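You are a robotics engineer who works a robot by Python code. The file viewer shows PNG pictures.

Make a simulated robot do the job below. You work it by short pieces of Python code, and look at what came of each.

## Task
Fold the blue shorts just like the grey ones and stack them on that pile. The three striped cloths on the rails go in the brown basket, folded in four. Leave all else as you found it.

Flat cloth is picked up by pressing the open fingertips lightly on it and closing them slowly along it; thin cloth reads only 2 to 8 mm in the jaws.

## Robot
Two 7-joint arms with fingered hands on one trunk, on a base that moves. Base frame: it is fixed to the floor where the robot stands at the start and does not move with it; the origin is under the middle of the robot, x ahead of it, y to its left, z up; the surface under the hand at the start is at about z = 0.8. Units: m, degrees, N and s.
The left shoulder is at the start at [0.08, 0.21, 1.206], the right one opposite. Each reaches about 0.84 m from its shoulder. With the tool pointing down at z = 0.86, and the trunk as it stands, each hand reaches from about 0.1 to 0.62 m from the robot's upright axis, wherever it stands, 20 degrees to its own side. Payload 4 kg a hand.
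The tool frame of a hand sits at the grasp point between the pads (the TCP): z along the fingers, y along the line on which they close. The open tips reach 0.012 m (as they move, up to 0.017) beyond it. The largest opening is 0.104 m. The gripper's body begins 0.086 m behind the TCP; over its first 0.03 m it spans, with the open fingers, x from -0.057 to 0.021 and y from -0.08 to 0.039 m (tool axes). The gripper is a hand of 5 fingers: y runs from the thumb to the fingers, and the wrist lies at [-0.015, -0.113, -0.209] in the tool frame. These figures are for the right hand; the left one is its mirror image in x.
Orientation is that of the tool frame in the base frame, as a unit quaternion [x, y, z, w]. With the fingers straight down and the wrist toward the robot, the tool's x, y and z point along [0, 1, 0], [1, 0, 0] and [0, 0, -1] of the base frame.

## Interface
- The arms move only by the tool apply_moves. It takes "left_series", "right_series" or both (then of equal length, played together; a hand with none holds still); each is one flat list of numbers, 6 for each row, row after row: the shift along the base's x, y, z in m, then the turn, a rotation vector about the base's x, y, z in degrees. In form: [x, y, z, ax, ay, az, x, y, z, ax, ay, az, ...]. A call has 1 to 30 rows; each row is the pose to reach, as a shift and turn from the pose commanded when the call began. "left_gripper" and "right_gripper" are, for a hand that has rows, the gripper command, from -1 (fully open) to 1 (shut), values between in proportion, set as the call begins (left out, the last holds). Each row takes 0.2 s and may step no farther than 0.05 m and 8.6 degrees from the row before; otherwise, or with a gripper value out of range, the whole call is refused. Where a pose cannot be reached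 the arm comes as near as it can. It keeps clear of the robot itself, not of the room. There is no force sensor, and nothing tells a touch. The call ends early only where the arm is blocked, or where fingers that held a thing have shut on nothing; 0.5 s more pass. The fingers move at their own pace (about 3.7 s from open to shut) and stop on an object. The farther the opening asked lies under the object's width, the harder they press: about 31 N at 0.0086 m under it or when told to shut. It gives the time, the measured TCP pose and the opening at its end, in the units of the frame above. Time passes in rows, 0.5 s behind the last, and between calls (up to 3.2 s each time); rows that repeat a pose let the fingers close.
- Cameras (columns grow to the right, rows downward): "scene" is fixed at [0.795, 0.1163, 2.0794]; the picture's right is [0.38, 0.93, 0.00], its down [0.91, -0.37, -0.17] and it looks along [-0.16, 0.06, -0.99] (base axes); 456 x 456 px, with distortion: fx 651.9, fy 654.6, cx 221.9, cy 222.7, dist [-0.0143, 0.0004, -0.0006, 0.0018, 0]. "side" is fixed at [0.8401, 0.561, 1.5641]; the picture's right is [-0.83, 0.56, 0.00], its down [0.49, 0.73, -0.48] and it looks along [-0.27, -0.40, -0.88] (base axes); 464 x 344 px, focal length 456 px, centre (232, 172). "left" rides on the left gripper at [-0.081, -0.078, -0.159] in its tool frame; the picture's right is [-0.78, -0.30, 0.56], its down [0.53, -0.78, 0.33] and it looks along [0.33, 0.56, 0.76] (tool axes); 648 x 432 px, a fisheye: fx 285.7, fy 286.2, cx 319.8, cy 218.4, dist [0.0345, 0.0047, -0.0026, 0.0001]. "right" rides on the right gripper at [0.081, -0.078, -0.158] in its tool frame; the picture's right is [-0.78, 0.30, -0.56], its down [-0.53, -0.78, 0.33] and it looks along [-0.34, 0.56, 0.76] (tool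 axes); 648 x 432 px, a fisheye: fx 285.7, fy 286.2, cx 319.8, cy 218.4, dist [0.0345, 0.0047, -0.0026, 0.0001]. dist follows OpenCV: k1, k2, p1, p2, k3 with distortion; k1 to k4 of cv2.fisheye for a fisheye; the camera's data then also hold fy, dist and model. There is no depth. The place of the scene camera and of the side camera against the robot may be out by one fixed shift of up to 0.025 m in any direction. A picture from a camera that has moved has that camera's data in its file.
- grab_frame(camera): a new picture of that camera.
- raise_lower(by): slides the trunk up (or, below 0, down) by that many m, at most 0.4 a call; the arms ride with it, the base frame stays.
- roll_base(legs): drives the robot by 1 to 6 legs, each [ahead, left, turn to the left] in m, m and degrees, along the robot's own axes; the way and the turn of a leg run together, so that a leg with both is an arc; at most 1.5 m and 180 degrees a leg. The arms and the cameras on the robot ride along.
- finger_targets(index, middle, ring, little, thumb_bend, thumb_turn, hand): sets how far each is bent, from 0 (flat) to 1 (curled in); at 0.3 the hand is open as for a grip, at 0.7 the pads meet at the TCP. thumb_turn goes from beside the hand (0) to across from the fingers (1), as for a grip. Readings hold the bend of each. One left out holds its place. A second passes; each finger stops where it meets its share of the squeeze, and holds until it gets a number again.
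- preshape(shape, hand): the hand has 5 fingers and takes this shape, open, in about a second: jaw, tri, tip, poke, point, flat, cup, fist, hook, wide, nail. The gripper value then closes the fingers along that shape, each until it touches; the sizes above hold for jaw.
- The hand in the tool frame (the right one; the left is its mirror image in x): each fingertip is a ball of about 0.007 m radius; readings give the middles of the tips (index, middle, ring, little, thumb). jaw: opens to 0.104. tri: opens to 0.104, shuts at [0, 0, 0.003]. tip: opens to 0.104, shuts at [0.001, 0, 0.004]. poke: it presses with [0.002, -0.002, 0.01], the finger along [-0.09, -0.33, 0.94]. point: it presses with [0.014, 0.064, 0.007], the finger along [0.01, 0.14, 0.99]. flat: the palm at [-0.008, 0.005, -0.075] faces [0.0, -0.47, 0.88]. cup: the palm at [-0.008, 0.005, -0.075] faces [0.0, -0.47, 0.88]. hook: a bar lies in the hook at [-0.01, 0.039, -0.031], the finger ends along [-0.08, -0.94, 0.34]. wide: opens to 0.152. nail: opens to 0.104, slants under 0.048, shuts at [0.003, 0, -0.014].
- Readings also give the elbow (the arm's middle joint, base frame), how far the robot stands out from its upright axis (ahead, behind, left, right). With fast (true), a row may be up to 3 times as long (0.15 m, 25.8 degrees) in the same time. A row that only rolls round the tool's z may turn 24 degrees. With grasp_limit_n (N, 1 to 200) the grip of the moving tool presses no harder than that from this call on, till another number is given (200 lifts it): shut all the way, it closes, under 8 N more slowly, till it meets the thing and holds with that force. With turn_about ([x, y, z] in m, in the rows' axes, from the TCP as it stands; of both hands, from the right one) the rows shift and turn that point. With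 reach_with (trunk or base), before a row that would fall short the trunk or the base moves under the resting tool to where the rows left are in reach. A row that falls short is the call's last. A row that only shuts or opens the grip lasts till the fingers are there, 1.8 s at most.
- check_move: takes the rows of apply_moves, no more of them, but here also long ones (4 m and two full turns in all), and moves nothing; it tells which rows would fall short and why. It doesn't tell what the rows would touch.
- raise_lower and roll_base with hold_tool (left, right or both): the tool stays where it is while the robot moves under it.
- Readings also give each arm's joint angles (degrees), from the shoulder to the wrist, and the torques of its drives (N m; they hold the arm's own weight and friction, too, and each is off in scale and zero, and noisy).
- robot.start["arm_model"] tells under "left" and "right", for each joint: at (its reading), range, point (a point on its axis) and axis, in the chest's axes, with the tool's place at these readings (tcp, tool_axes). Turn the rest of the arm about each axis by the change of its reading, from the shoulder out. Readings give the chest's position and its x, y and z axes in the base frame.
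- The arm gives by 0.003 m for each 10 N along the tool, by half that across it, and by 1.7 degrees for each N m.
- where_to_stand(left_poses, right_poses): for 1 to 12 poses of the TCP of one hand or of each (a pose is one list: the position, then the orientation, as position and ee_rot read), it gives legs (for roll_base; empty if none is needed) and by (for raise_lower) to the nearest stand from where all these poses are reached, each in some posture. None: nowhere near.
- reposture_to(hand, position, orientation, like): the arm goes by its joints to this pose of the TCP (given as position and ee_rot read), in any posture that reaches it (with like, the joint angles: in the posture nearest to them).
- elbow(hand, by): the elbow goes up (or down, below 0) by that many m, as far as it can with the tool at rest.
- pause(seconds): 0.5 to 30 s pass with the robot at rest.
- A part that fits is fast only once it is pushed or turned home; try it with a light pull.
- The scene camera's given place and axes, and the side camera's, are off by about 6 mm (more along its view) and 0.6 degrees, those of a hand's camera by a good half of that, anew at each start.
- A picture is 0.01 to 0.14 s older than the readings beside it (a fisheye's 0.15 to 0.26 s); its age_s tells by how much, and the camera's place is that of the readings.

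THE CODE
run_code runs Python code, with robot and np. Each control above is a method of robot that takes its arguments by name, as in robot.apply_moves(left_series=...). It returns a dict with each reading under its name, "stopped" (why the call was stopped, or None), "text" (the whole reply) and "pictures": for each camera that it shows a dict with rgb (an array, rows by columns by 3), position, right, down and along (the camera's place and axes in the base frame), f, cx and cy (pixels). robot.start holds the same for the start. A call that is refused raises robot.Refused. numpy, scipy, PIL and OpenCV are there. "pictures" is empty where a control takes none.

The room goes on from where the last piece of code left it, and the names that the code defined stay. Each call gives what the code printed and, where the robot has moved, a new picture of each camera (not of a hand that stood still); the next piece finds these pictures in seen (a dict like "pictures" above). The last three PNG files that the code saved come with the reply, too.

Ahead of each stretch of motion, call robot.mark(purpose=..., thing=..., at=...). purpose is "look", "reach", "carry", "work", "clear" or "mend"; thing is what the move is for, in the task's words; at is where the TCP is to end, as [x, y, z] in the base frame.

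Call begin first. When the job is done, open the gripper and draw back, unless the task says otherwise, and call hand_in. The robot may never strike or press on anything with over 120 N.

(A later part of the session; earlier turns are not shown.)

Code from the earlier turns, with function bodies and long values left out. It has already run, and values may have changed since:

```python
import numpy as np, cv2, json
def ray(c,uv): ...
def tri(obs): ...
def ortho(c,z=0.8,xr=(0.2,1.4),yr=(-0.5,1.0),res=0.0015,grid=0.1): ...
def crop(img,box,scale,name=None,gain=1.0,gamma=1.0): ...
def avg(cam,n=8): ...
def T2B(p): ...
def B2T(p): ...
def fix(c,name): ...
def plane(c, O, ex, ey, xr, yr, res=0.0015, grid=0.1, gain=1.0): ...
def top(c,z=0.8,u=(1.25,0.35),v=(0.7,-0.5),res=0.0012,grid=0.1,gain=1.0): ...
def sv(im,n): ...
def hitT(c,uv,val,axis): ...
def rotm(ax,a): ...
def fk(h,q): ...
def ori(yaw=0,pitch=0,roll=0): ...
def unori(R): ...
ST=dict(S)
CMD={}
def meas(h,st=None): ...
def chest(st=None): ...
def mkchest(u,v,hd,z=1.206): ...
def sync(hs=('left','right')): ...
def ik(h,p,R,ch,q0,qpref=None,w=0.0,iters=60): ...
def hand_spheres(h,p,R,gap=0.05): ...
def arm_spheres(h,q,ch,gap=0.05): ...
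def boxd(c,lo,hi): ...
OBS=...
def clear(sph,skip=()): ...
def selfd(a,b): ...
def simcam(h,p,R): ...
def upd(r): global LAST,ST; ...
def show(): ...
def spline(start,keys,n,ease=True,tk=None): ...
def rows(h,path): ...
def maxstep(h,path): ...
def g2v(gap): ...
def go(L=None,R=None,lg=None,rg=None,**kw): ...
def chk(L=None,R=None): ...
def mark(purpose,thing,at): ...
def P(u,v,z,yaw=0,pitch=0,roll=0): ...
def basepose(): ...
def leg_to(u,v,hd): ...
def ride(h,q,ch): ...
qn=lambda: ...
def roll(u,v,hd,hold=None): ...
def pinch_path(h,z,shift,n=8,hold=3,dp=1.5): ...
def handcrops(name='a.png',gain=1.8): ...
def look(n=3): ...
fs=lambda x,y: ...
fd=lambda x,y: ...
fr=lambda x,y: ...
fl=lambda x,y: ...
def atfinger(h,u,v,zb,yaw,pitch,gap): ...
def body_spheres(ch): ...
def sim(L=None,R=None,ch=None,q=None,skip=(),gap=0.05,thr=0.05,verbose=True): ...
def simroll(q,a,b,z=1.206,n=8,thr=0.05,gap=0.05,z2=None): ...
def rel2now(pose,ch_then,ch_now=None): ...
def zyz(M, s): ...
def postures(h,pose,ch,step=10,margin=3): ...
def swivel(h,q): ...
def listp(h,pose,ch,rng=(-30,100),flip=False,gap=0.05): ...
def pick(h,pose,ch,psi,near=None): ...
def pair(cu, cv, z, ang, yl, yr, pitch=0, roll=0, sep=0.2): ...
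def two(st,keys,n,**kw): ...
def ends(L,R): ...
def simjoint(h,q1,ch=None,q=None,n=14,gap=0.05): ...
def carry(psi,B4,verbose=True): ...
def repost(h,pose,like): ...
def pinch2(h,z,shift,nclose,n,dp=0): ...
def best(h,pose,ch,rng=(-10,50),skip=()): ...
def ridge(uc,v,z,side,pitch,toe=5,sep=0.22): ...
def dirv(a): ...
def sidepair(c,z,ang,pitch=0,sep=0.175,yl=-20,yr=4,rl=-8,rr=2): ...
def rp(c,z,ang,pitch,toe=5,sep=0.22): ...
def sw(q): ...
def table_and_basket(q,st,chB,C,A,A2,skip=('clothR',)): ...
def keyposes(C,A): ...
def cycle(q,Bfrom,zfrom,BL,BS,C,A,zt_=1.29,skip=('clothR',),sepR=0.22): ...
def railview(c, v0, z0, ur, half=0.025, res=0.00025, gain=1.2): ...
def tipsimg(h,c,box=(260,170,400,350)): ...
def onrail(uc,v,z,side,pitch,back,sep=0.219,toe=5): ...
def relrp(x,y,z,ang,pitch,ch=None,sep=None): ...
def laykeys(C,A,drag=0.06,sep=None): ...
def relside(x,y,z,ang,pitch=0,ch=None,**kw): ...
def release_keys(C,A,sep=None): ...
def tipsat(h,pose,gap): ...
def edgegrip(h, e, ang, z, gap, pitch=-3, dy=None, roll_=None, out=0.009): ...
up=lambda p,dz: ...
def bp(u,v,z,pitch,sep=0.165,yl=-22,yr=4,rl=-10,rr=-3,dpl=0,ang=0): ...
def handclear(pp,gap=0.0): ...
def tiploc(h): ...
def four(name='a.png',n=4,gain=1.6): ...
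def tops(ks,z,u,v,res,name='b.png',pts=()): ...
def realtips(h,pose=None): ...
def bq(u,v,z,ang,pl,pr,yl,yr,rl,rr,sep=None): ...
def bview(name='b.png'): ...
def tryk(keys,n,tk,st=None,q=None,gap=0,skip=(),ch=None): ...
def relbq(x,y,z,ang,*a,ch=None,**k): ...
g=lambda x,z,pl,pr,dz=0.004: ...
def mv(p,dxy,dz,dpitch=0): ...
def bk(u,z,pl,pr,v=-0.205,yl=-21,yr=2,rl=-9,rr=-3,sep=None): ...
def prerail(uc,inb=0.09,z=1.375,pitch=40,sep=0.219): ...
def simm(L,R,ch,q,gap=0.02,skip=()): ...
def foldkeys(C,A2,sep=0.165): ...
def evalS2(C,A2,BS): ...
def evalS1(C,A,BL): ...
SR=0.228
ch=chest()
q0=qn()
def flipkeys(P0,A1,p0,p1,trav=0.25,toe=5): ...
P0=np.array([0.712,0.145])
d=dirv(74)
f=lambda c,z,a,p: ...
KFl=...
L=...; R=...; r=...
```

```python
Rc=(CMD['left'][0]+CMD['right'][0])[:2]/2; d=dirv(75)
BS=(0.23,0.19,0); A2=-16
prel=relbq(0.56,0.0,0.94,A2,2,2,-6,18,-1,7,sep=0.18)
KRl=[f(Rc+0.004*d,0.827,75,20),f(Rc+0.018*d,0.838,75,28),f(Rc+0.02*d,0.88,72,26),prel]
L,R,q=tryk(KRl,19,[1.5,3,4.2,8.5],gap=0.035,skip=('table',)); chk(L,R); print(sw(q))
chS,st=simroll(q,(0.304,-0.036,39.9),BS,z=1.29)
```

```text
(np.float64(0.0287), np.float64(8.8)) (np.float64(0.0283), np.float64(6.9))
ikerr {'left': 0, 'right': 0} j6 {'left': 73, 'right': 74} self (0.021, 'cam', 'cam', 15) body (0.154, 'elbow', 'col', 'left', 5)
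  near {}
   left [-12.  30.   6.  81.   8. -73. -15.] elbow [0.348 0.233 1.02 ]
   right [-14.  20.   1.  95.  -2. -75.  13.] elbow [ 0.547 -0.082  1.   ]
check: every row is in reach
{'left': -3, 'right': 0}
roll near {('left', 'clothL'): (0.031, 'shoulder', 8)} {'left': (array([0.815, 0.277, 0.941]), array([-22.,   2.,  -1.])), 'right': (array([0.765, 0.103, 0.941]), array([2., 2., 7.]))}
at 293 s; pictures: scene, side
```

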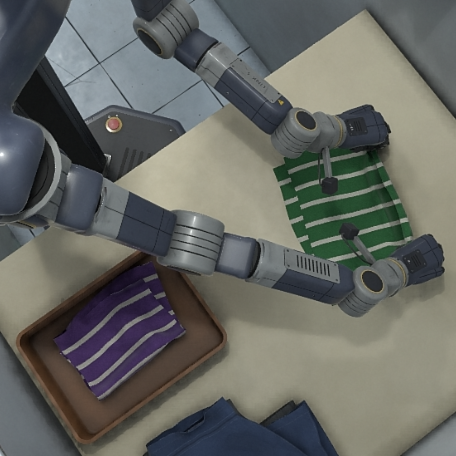

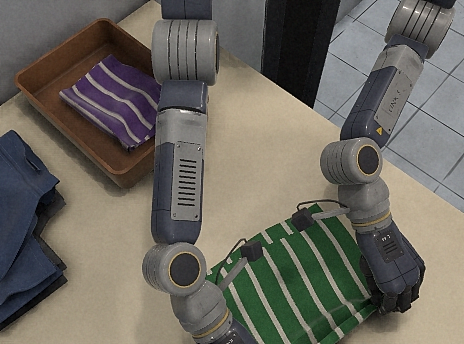

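```python
L,R=two(CMD,KRl,21,tk=[1.5,3,4.2,8.5]); print(maxstep('left',L),maxstep('right',R))
mark('clear','green striped cloth',prel[0][0])
r=go(L,R,0.036,0.036); print(r['stopped'])
BS=(0.235,0.175,0)
mark('reach','green striped cloth',[0.88,0.32,0.812])
r=roll(*BS); print(r['stopped']); show()
cams=look(4); tops(('scene','left','right'),0.803,(0.98,0.55),(0.48,0.1),0.00075)
```

```text
(np.float64(0.0269), np.float64(8.0)) (np.float64(0.0265), np.float64(6.3))
None
None
left p [0.8257 0.2523 0.9373] ypr [-22.5   1.9  -1. ] err [0. 0. 0.] gap 0.0357 elbow [0.448 0.351 1.019] q [-12.0, 29.9, 4.8, 80.8, 8.2, -73.0, -14.5]
right p [0.7736 0.0803 0.9375] ypr [1.5 2.  6.7] err [0. 0. 0.] gap 0.035 elbow [ 0.393 -0.019  0.999] q [-14.1, 19.2, 0.8, 95.1, -2.2, -74.7, 13.2]
chest [0.24  0.171 1.289] hd -0.5 t 300.2 out [0.65, 0.27, 0.28, 0.29]
at 300 s; pictures: scene, right, left, side, b.png
```

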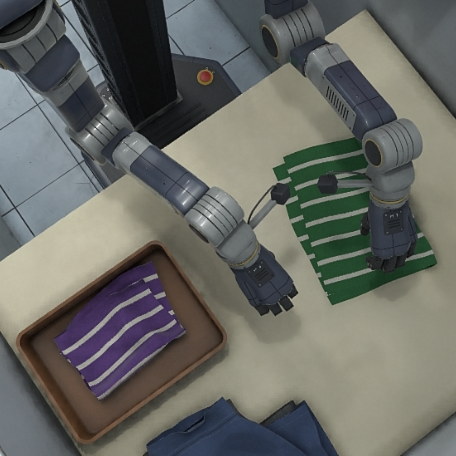

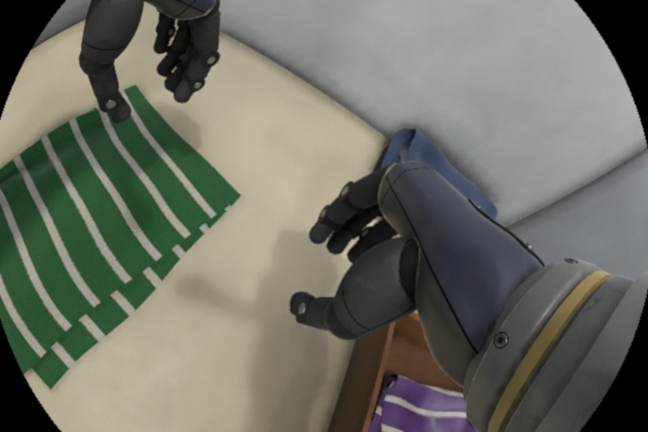

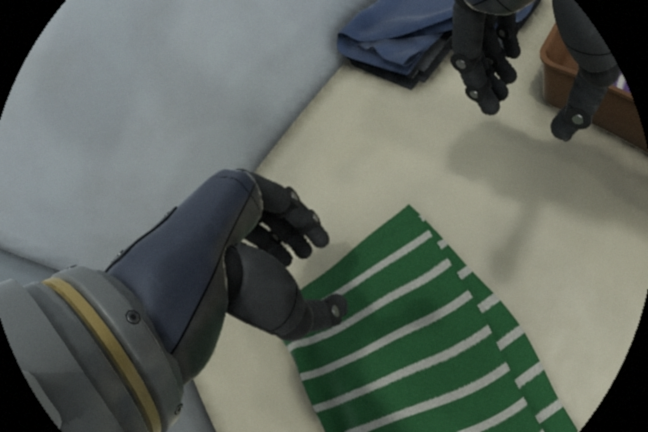

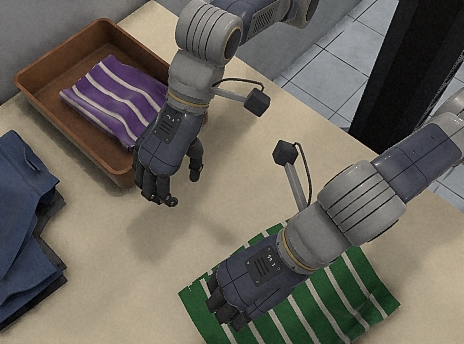

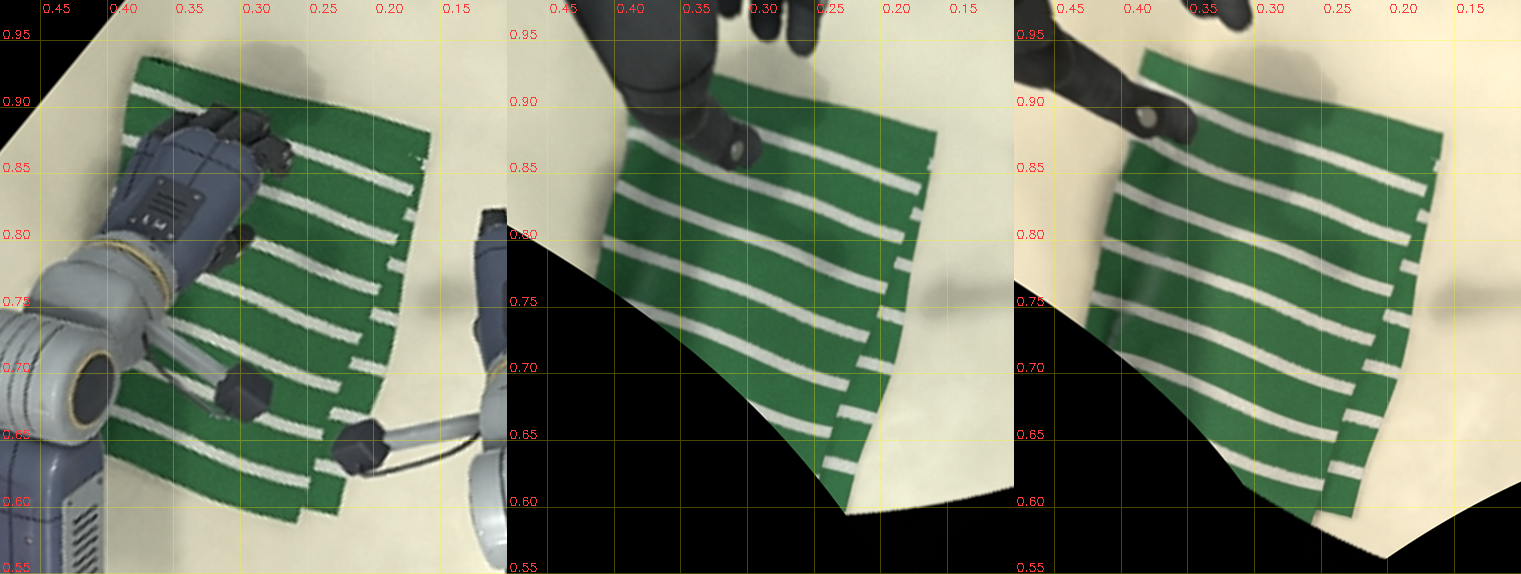

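```python
E0=np.array([0.882,0.157]); E1=np.array([0.938,0.375]); t2=(E1-E0)/np.linalg.norm(E1-E0); ANG=np.degrees(np.arctan2(t2[1],t2[0]))-90; n_=dirv(ANG); print(ANG)
gl,gr=0.038,0.048
PL=edgegrip('left',E1-0.024*t2,ANG,0.8098,gl,0,-12,-2,out=0.009); PR=edgegrip('right',E0+0.028*t2,ANG,0.8098,gr,0.3,16,2,out=0.008)
print(np.linalg.norm(PL[0]-PR[0]),handclear((PL,PR),0.045))
L,R,q=tryk([(up(PL,0.05),up(PR,0.05)),(up(PL,0.02),up(PR,0.02))],8,[2,3],gap=0.045,skip=('table',)); chk(L+[PL],R+[PR])
mark('reach','green striped cloth',PL[0])
r=go(L,R,gl,gr); print(r['stopped']); show()
cams=look(4); tops(('left','right'),0.804,(0.98,0.78),(0.43,0.11),0.00045,pts=list(realtips('left'))+list(realtips('right')))
```

```text
-14.40668515643685
0.1589289956146569 ((-0.004, 'cam', 'cam'), {})
(np.float64(0.0441), np.float64(1.3)) (np.float64(0.0496), np.float64(1.4))
ikerr {'left': 0, 'right': 0} j6 {'left': 71, 'right': 72} self (-0.004, 'cam', 'cam', 4) body (0.187, 'elbow', 'col', 'right', 0)
  near {}
   left [  2.  48.   9.  32.  20. -51. -44.] elbow [0.528 0.383 1.073]
   right [-24.  43.  -4.  40. -15. -49.  34.] elbow [0.49  0.036 1.056]
check: every row is in reach
None
left p [0.9162 0.351  0.8301] ypr [-26.5  -0.   -1.9] err [0.0002 0.0008 0.0003] gap 0.037 elbow [0.524 0.385 1.07 ] q [2.2, 46.8, 8.3, 34.2, 20.1, -52.1, -43.3]
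right p [0.872  0.1984 0.8296] ypr [1.9 0.5 2. ] err [ 0.0004  0.0009 -0.0002] gap 0.0462 elbow [0.487 0.036 1.053] q [-24.3, 42.1, -4.3, 41.5, -14.8, -49.3, 33.0]
chest [0.241 0.173 1.289] hd -0.5 t 302.8 out [0.75, 0.27, 0.31, 0.3]
at 303 s; pictures: scene, right, left, side, b.png
```

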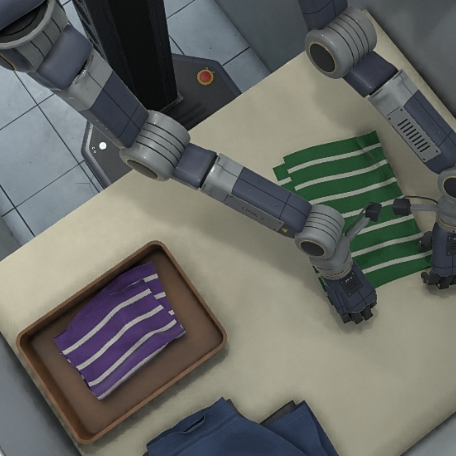

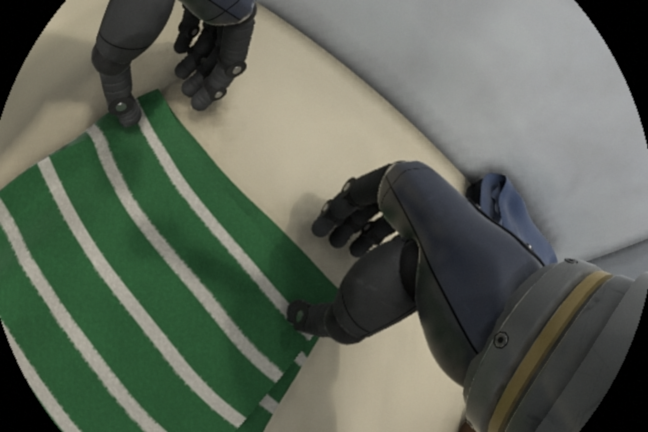

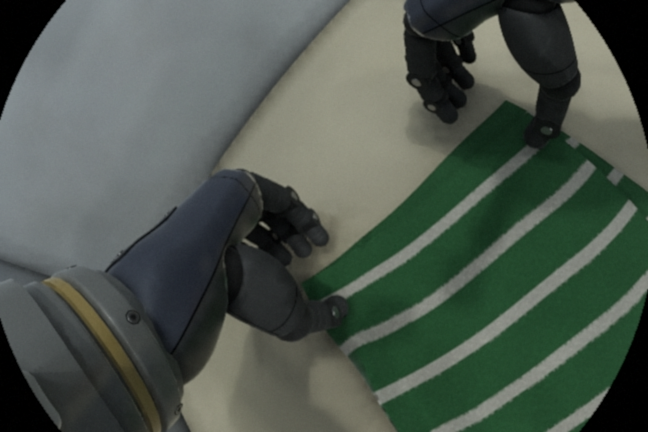

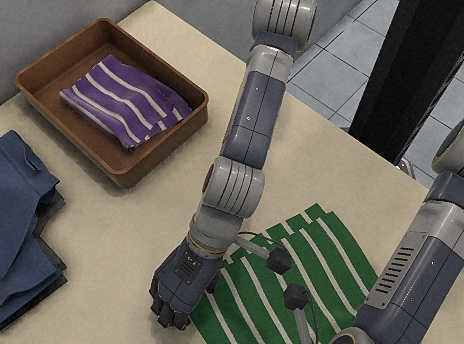

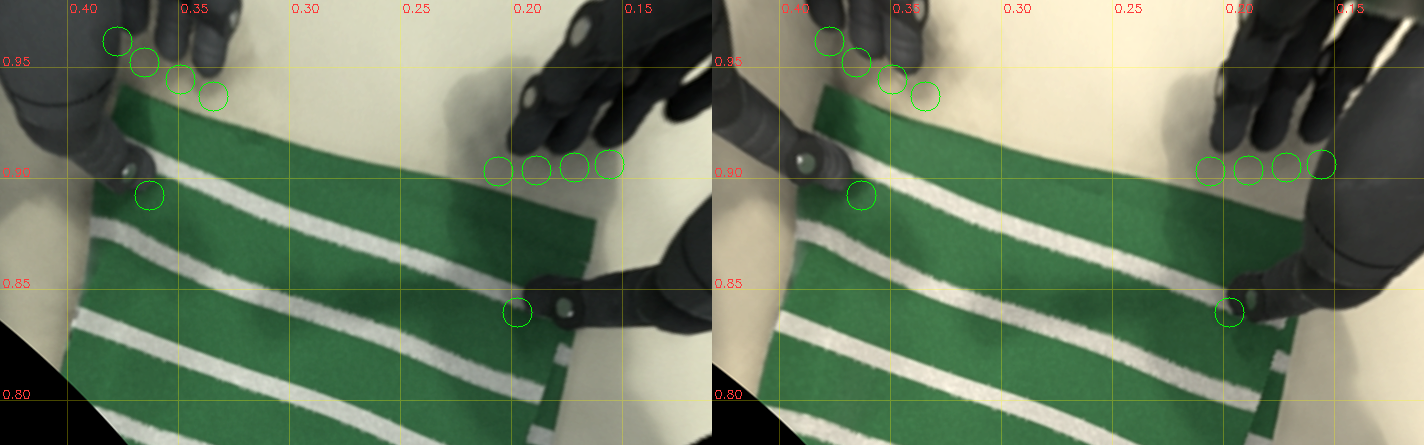

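```python
PL=(PL[0]-np.r_[0.002*n_,0],PL[1]); PR=(PR[0]-np.r_[0.002*n_+0.002*t2,0.0002],PR[1])
L,R=two(CMD,[(PL,PR)],3,tk=[1])
r=go(L,R); print(r['stopped']); show()
mark('work','green striped cloth',PL[0])
L=pinch2('left',0.8108,0.016,6,10,dp=5); R=pinch2('right',0.8105,0.02,8,10,dp=5)
r=go(L,R,0,0); print(r['stopped']); show()
four()
for h in('left','right'): print(h,ST[h+'_bend'],ST[h+'_fingertips'])
```

```text
None
left p [0.9149 0.3515 0.8131] ypr [-26.5  -0.   -1.9] err [0.0008 0.0008 0.0033] gap 0.0375 elbow [0.526 0.386 1.072] q [2.5, 47.5, 8.6, 29.6, 21.1, -48.6, -45.5]
right p [0.8701 0.1975 0.8129] ypr [1.9 0.5 2.1] err [0.0009 0.0014 0.0033] gap 0.0467 elbow [0.487 0.036 1.054] q [-24.3, 42.2, -4.5, 37.9, -15.4, -46.0, 34.2]
chest [0.24  0.173 1.289] hd -0.5 t 304.0 out [0.74, 0.27, 0.31, 0.3]
None
left p [0.9014 0.3581 0.8151] ypr [-26.1   5.3  -1.9] err [0.0017 0.0003 0.0043] gap 0.0 elbow [0.496 0.385 1.046] q [2.8, 39.9, 10.5, 40.5, 26.1, -49.1, -49.9]
right p [0.8508 0.1972 0.815 ] ypr [2.  5.6 1.9] err [0.0016 0.0017 0.0045] gap 0.0 elbow [0.455 0.024 1.03 ] q [-25.2, 34.2, -5.6, 48.7, -20.4, -45.4, 38.7]
chest [0.24  0.173 1.289] hd -0.5 t 306.5 out [0.71, 0.27, 0.32, 0.3]
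left [0.68, 0.7, 0.72, 0.72, 0.7, 1.0] [[-0.007, 0.0067, 0.0046], [0.013, 0.0023, 0.0057], [0.0283, -0.0003, 0.0005], [0.043, 0.0017, -0.0127], [-0.0013, -0.0088, 0.0029]]
right [0.7, 0.7, 0.72, 0.72, 0.7, 1.0] [[0.0056, 0.002, 0.0045], [-0.0115, 0.0056, 0.0054], [-0.0283, 0.0016, 0.0], [-0.0419, 0.0022, -0.0124], [0.0005, -0.0073, 0.0051]]
at 307 s; pictures: scene, right, left, side, a.png
```

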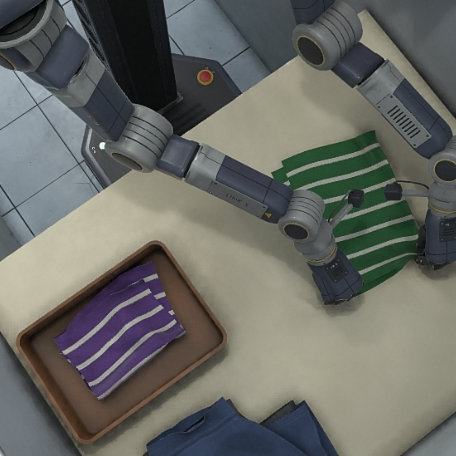

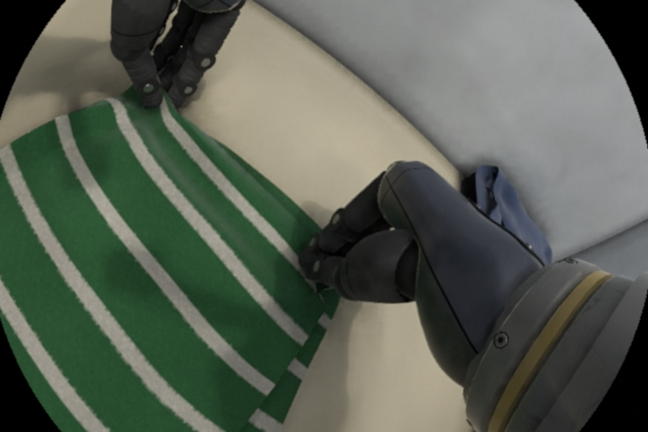

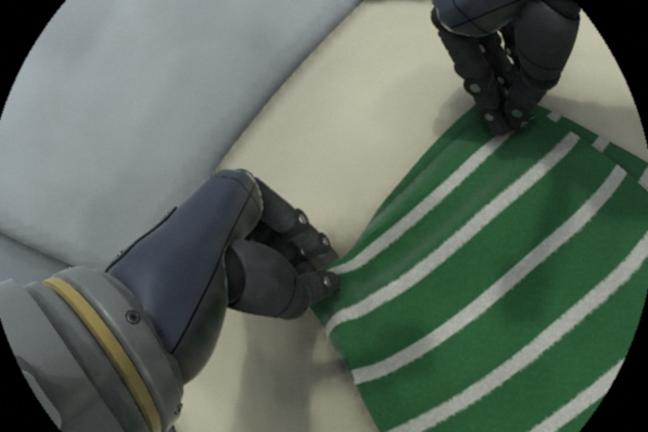

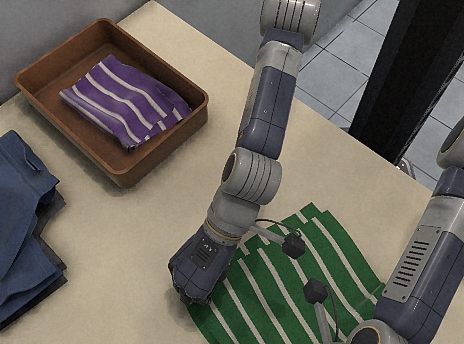

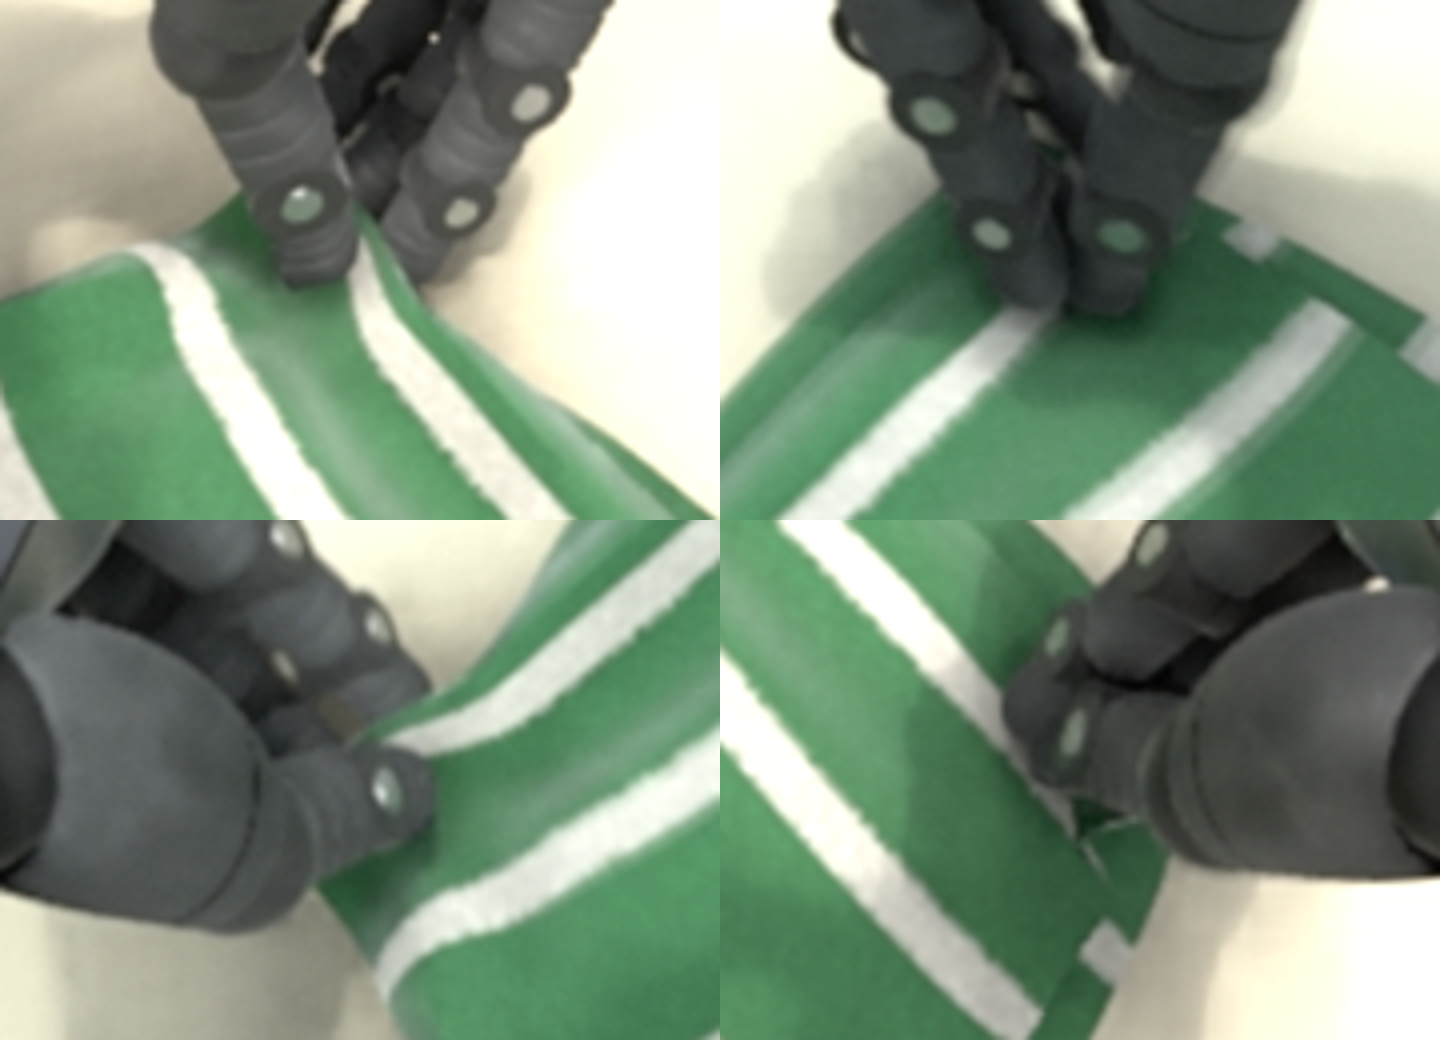

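```python
sh=np.r_[-0.015*n_,0.032]
L,R=two(CMD,[((CMD['left'][0]+sh,CMD['left'][1]),(CMD['right'][0]+sh,CMD['right'][1]))],3,tk=[1])
r=go(L,R); print(r['stopped']); show()
four()
for h in('left','right'): print(h,ST[h+'_bend'],ST[h+'_fingertips'])
cams=look(3); tops(('left','right','scene'),0.804,(0.96,0.74),(0.40,0.11),0.0006)
```

```text
None
left p [0.8854 0.3626 0.843 ] ypr [-26.2   4.9  -1.9] err [0.0003 0.001  0.0002] gap 0.0 elbow [0.479 0.385 1.035] q [2.7, 35.9, 10.1, 52.3, 24.3, -56.4, -45.7]
right p [0.8353 0.2001 0.8425] ypr [1.8 5.2 1.8] err [0.0006 0.0008 0.    ] gap 0.0 elbow [0.443 0.021 1.023] q [-26.1, 31.6, -5.7, 58.2, -19.2, -52.6, 36.8]
chest [0.241 0.173 1.289] hd -0.5 t 308.0 out [0.69, 0.27, 0.33, 0.3]
left [0.67, 0.7, 0.72, 0.72, 0.71, 1.0] [[-0.0065, 0.0067, 0.0052], [0.013, 0.0023, 0.0057], [0.0283, -0.0003, 0.0005], [0.043, 0.0017, -0.0127], [-0.0001, -0.0087, 0.0038]]
right [0.69, 0.71, 0.72, 0.72, 0.7, 1.0] [[0.0069, 0.0034, 0.005], [-0.0113, 0.0007, 0.0045], [-0.0281, 0.0002, 0.0002], [-0.0428, 0.0033, -0.0123], [-0.0011, -0.0002, 0.0027]]
at 310 s; pictures: scene, right, left, side, a.png, b.png
```

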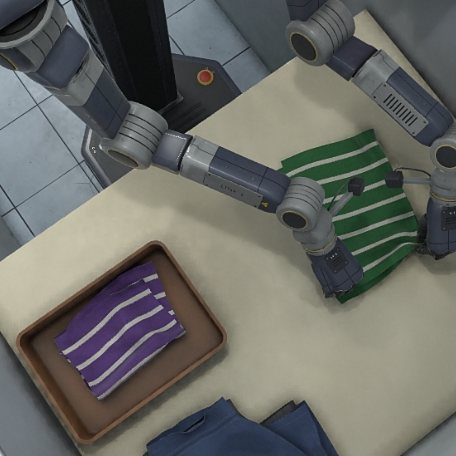

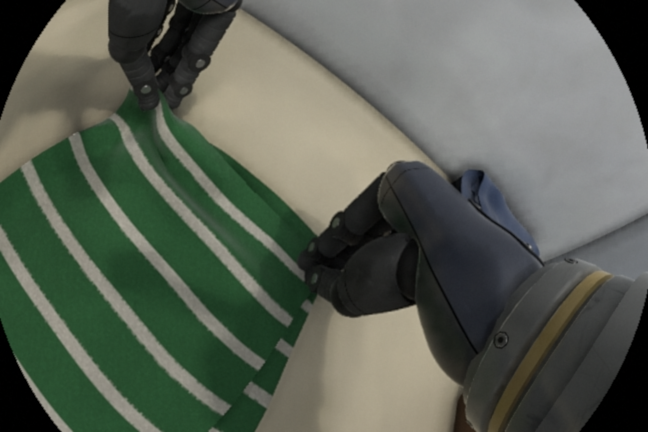

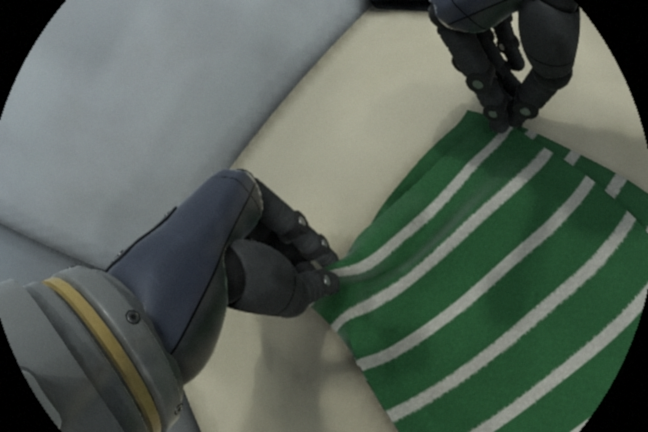

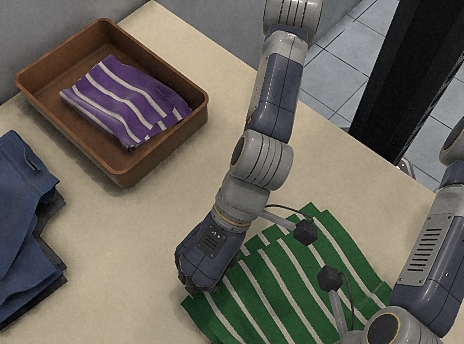

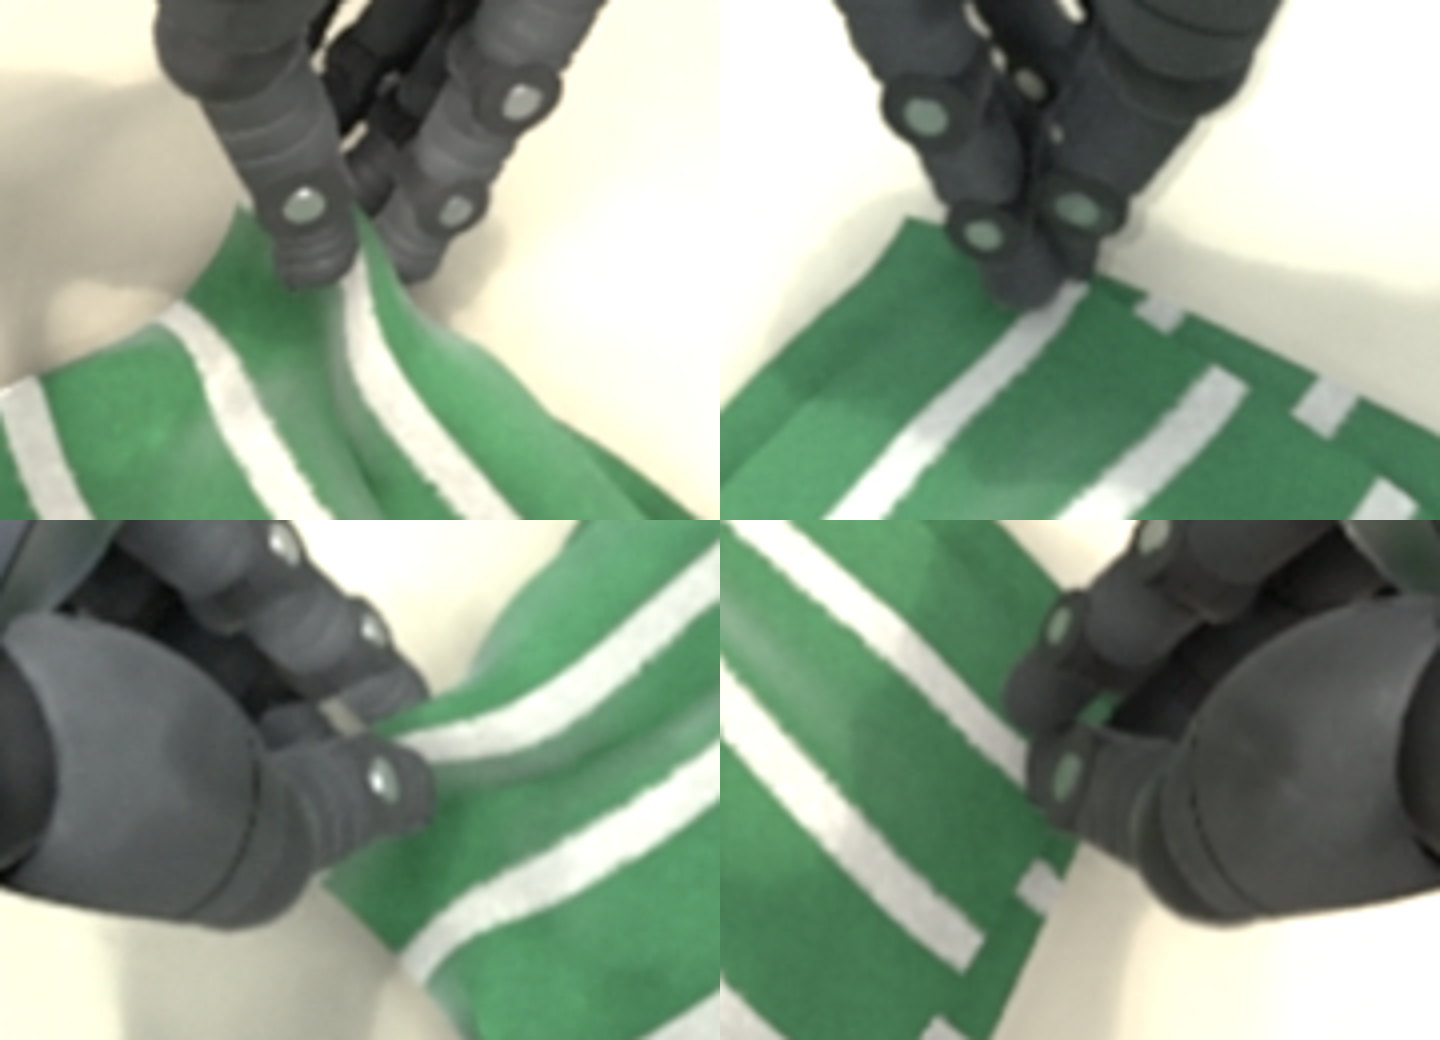

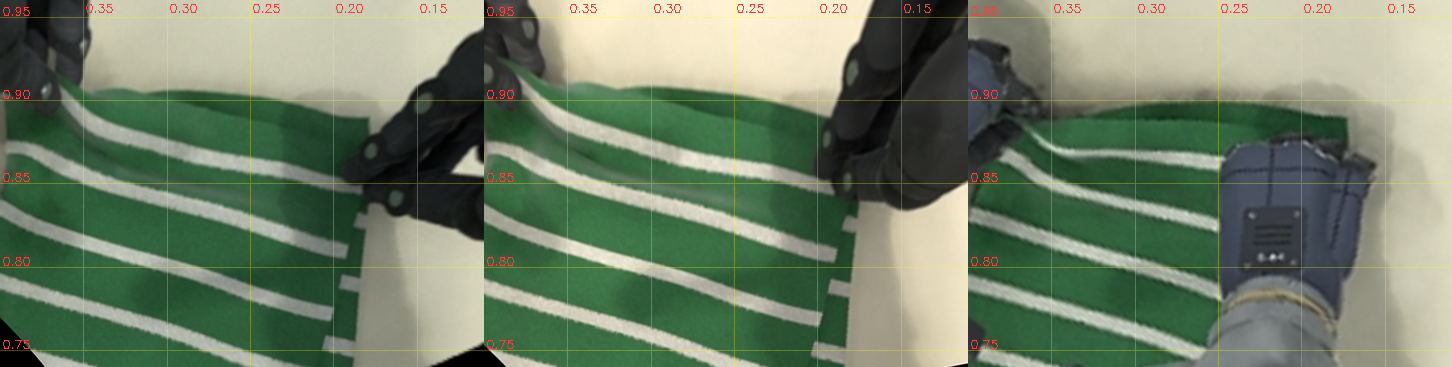

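```python
gr=0.042
PR=edgegrip('right',[0.8935,0.206],-9,0.8092,gr,-1.5,14,2,out=0.007); print(PR[0],tipsat('right',PR,gr).round(4))
kL=P(*CMD['left'][0],-28,7,-6); print(handclear((kL,PR),gr),handclear((kL,up(PR,0.02)),gr))
L,R,q=tryk([(kL,up(PR,0.018))],7,[1],gap=gr,skip=('table',))
mark('mend','green striped cloth',PR[0])
r=go(L,R,0,gr); print(r['stopped']); show()
print(ST['right_fingertips'])
cams=look(4); tops(('left','right'),0.804,(0.95,0.80),(0.38,0.14),0.00035,pts=list(realtips('right')))
```

```text
[0.8762346  0.21575169 0.8092    ] [[0.9035 0.2243 0.8047]
 [0.905  0.2074 0.8041]
 [0.9074 0.1914 0.8075]
 [0.9101 0.1761 0.8209]
 [0.8473 0.2133 0.807 ]]
((0.021, 'cam', 'cam'), {}) ((0.017, 'cam', 'cam'), {})
(np.float64(0.0), np.float64(1.1)) (np.float64(0.0107), np.float64(1.7))
ikerr {'left': 0, 'right': 0} j6 {'left': 57, 'right': 52} self (0.01, 'cam', 'cam', 2) body (0.199, 'elbow', 'chest', 'right', 6)
  near {('left', 'clothL'): (0.049, 'shoulder', 0)}
   left [  5.  38.  12.  48.  30. -58. -52.] elbow [0.488 0.39  1.04 ]
   right [-25.  47.  -5.  33. -12. -47.  30.] elbow [0.505 0.046 1.071]
None
left p [0.8857 0.3624 0.843 ] ypr [-27.9   6.8  -6. ] err [0.0005 0.0009 0.0002] gap 0.0 elbow [0.486 0.389 1.039] q [4.6, 37.5, 11.5, 48.7, 30.2, -58.4, -51.2]
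right p [0.8772 0.2171 0.8277] ypr [ 4.9 -1.6  2.1] err [0.001  0.0014 0.0005] gap 0.0425 elbow [0.503 0.046 1.07 ] q [-25.2, 47.0, -4.5, 33.8, -12.0, -47.6, 30.1]
chest [0.241 0.173 1.289] hd -0.5 t 312.0 out [0.71, 0.27, 0.35, 0.3]
[[0.0063, 0.0283, 0.0038], [-0.011, 0.0283, 0.0039], [-0.0283, 0.0287, -0.0003], [-0.0416, 0.0307, -0.012], [-0.0003, -0.0285, 0.0035]]
at 313 s; pictures: scene, right, left, side, b.png
```

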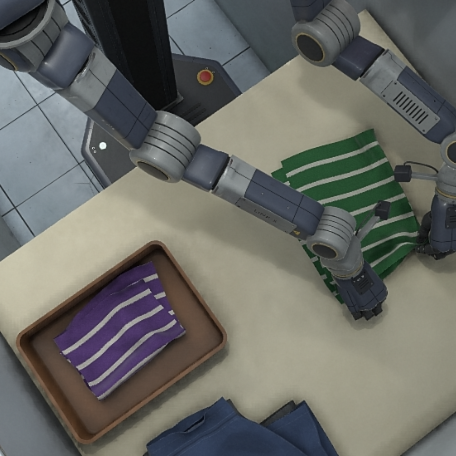

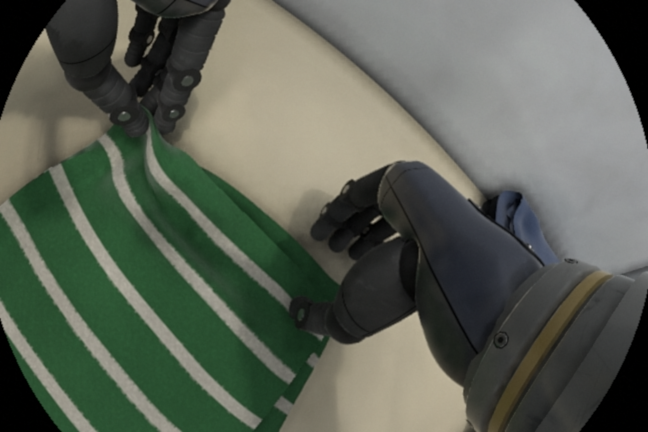

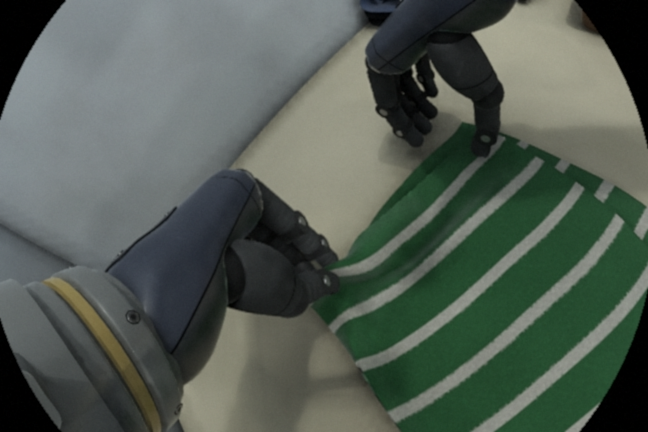

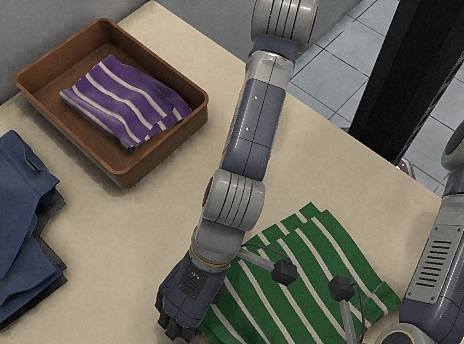

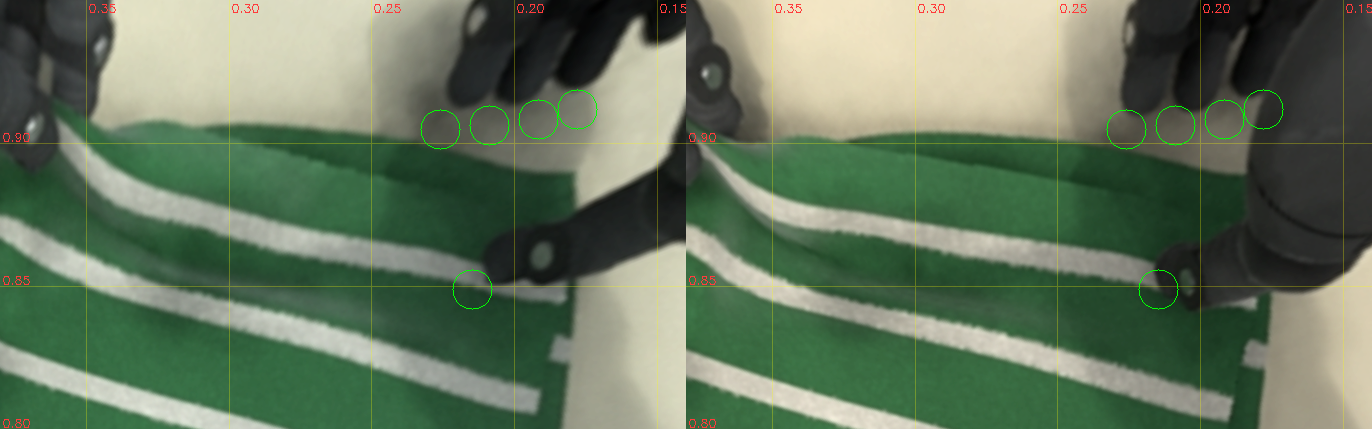

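```python
PR=P(0.8758,0.209,0.809,5,-1.8,1.5)
R=spline(CMD['right'],[PR],3)
r=go(None,R); print(r['stopped']); show(); print(realtips('right').round(4))
R=pinch2('right',0.8098,0.018,7,9,dp=3.5)
r=go(None,R,None,0); print(r['stopped']); show()
four(); print(ST['right_bend'],ST['right_fingertips'])
```

```text
None
left p [0.885  0.3624 0.8432] ypr [-27.9   6.8  -6. ] err [-0.0002  0.0008  0.0004] gap 0.0 elbow [0.486 0.389 1.039] q [4.6, 37.6, 11.5, 48.6, 30.2, -58.3, -51.2]
right p [0.8775 0.2112 0.812 ] ypr [ 4.9 -1.5  1.7] err [0.0017 0.0022 0.003 ] gap 0.0423 elbow [0.504 0.045 1.071] q [-24.7, 47.2, -4.7, 30.3, -12.5, -44.5, 30.5]
chest [0.24  0.173 1.289] hd -0.4 t 313.6 out [0.71, 0.27, 0.35, 0.3]
[[0.904  0.2199 0.8073]
 [0.9057 0.2024 0.8064]
 [0.9085 0.1854 0.8107]
 [0.9119 0.172  0.8219]
 [0.849  0.2086 0.8093]]
None
left p [0.885  0.3621 0.8433] ypr [-27.9   6.8  -6. ] err [-0.0002  0.0006  0.0005] gap 0.0 elbow [0.486 0.389 1.04 ] q [4.6, 37.6, 11.5, 48.5, 30.2, -58.3, -51.2]
right p [0.8594 0.2093 0.8139] ypr [5.1 1.7 1.6] err [0.0016 0.0019 0.0041] gap 0.0 elbow [0.477 0.033 1.046] q [-25.1, 39.8, -5.5, 41.7, -14.9, -45.9, 32.5]
chest [0.24  0.173 1.289] hd -0.5 t 315.9 out [0.69, 0.27, 0.35, 0.3]
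[0.7, 0.71, 0.72, 0.72, 0.7, 1.0] [[0.0054, 0.0036, 0.0042], [-0.0115, 0.002, 0.0048], [-0.028, 0.0001, 0.0003], [-0.0431, 0.0018, -0.0117], [-0.0004, -0.01, 0.0029]]
at 317 s; pictures: scene, right, side, a.png
```

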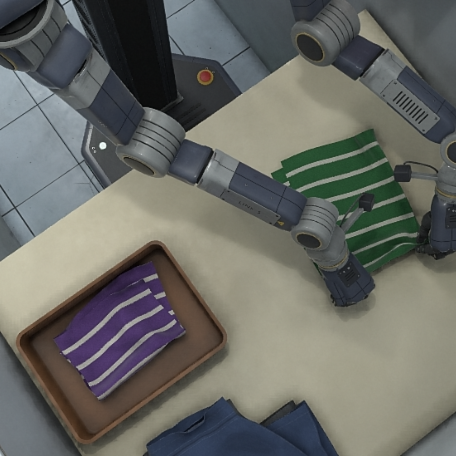

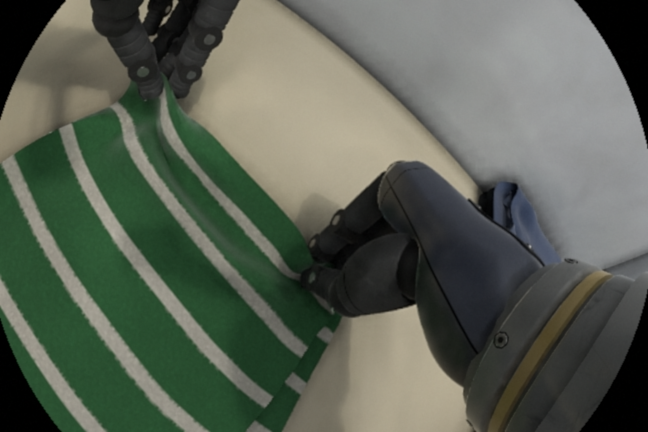

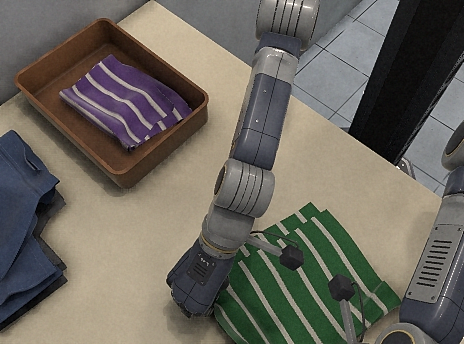

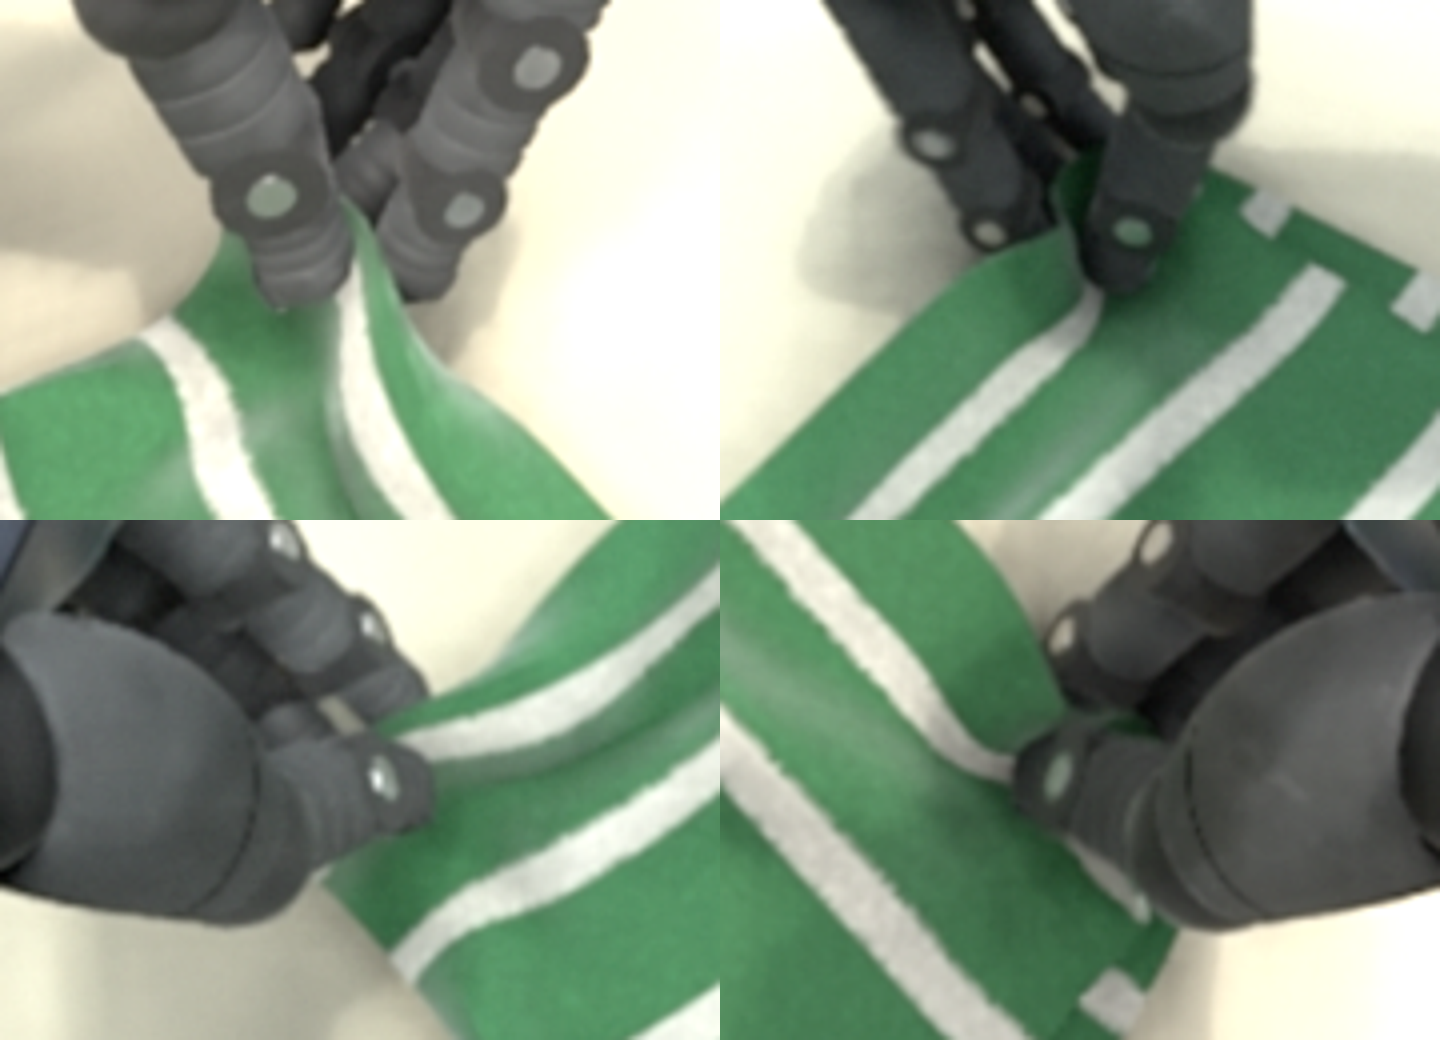

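```python
cams=look(3); sc=cams['scene']
Rn=hitT(sc,(373.5,129),0.806,2); Ln=hitT(sc,(272.5,171.5),0.803,2); Tn=hitT(sc,(281,162),0.804,2); print(Rn,Ln,Tn)
tn=(Rn-Ln)[:2]; tn/=np.linalg.norm(tn); AF=np.degrees(np.arctan2(tn[1],tn[0]))-90; nn=dirv(AF); print(AF)
SF=0.158
cE=Rn[:2]+0.028*nn-(0.02+SF/2)*tn; c0=(CMD['left'][0]+CMD['right'][0])[:2]/2; print(c0,cE,np.linalg.norm(c0-cE))
def fk_(s,z,a,pl,pr,yl=-12,yr=16,rl=-3,rr=5): c=cE+(c0-cE)*s; return bq(c[0],c[1],z,a,pl,pr,yl,yr,rl,rr,sep=SF)
KF=[fk_(0.8,0.868,-11,2,6),fk_(0.5,0.912,-13,-7,2),fk_(0.2,0.878,AF,-13,-3),fk_(0.01,0.832,AF,-17,-6)]
for k in KF: print(handclear(k))
L,R,q=tryk(KF,16,[0.8,1.8,2.8,3.8],skip=('table',))
mark('work','green striped cloth',KF[-1][0][0])
r=go(L[:6],R[:6]); print(r['stopped']); show()
cams=look(3); tops(('scene','side'),0.803,(0.95,0.55),(0.46,0.1),0.00065)
```

```text
[0.6508204  0.44174262 0.806     ] [0.60018229 0.22363231 0.803     ] [0.59474226 0.24903143 0.804     ]
-13.070652776565765
[0.87152527 0.28448218] [0.65570589 0.33897526] 0.2225926803919526
((0.013, 'cam', 'cam'), {})
((0.01, 'cam', 'cam'), {})
((0.004, 'cam', 'cam'), {})
((0.002, 'cam', 'cam'), {})
(np.float64(0.0299), np.float64(3.3)) (np.float64(0.0307), np.float64(1.9))
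ikerr {'left': 0, 'right': 0} j6 {'left': 89, 'right': 75} self (0.002, 'cam', 'cam', 14) body (0.144, 'elbow', 'col', 'right', 15)
  near {('left', 'clothL'): (0.023, 'fore', 9)}
   left [  6.  12.   9.  88.  13. -86. -38.] elbow [0.362 0.383 0.992]
   right [-40.  15. -10.  82. -18. -73.  51.] elbow [ 0.362 -0.004  0.994]
None
left p [0.8218 0.3789 0.8867] ypr [-23.6  -1.2  -3. ] err [ 0.0003  0.0003 -0.0002] gap 0.0 elbow [0.447 0.385 1.017] q [3.2, 28.9, 9.3, 73.5, 18.3, -74.0, -35.3]
right p [0.7898 0.2249 0.8898] ypr [4.5 4.7 5.1] err [0.0005 0.0011 0.0002] gap 0.0 elbow [0.42  0.015 1.012] q [-28.8, 26.8, -6.1, 74.1, -15.0, -62.3, 34.2]
chest [0.241 0.173 1.289] hd -0.5 t 322.4 out [0.64, 0.27, 0.33, 0.3]
at 322 s; pictures: scene, right, left, side, b.png
```

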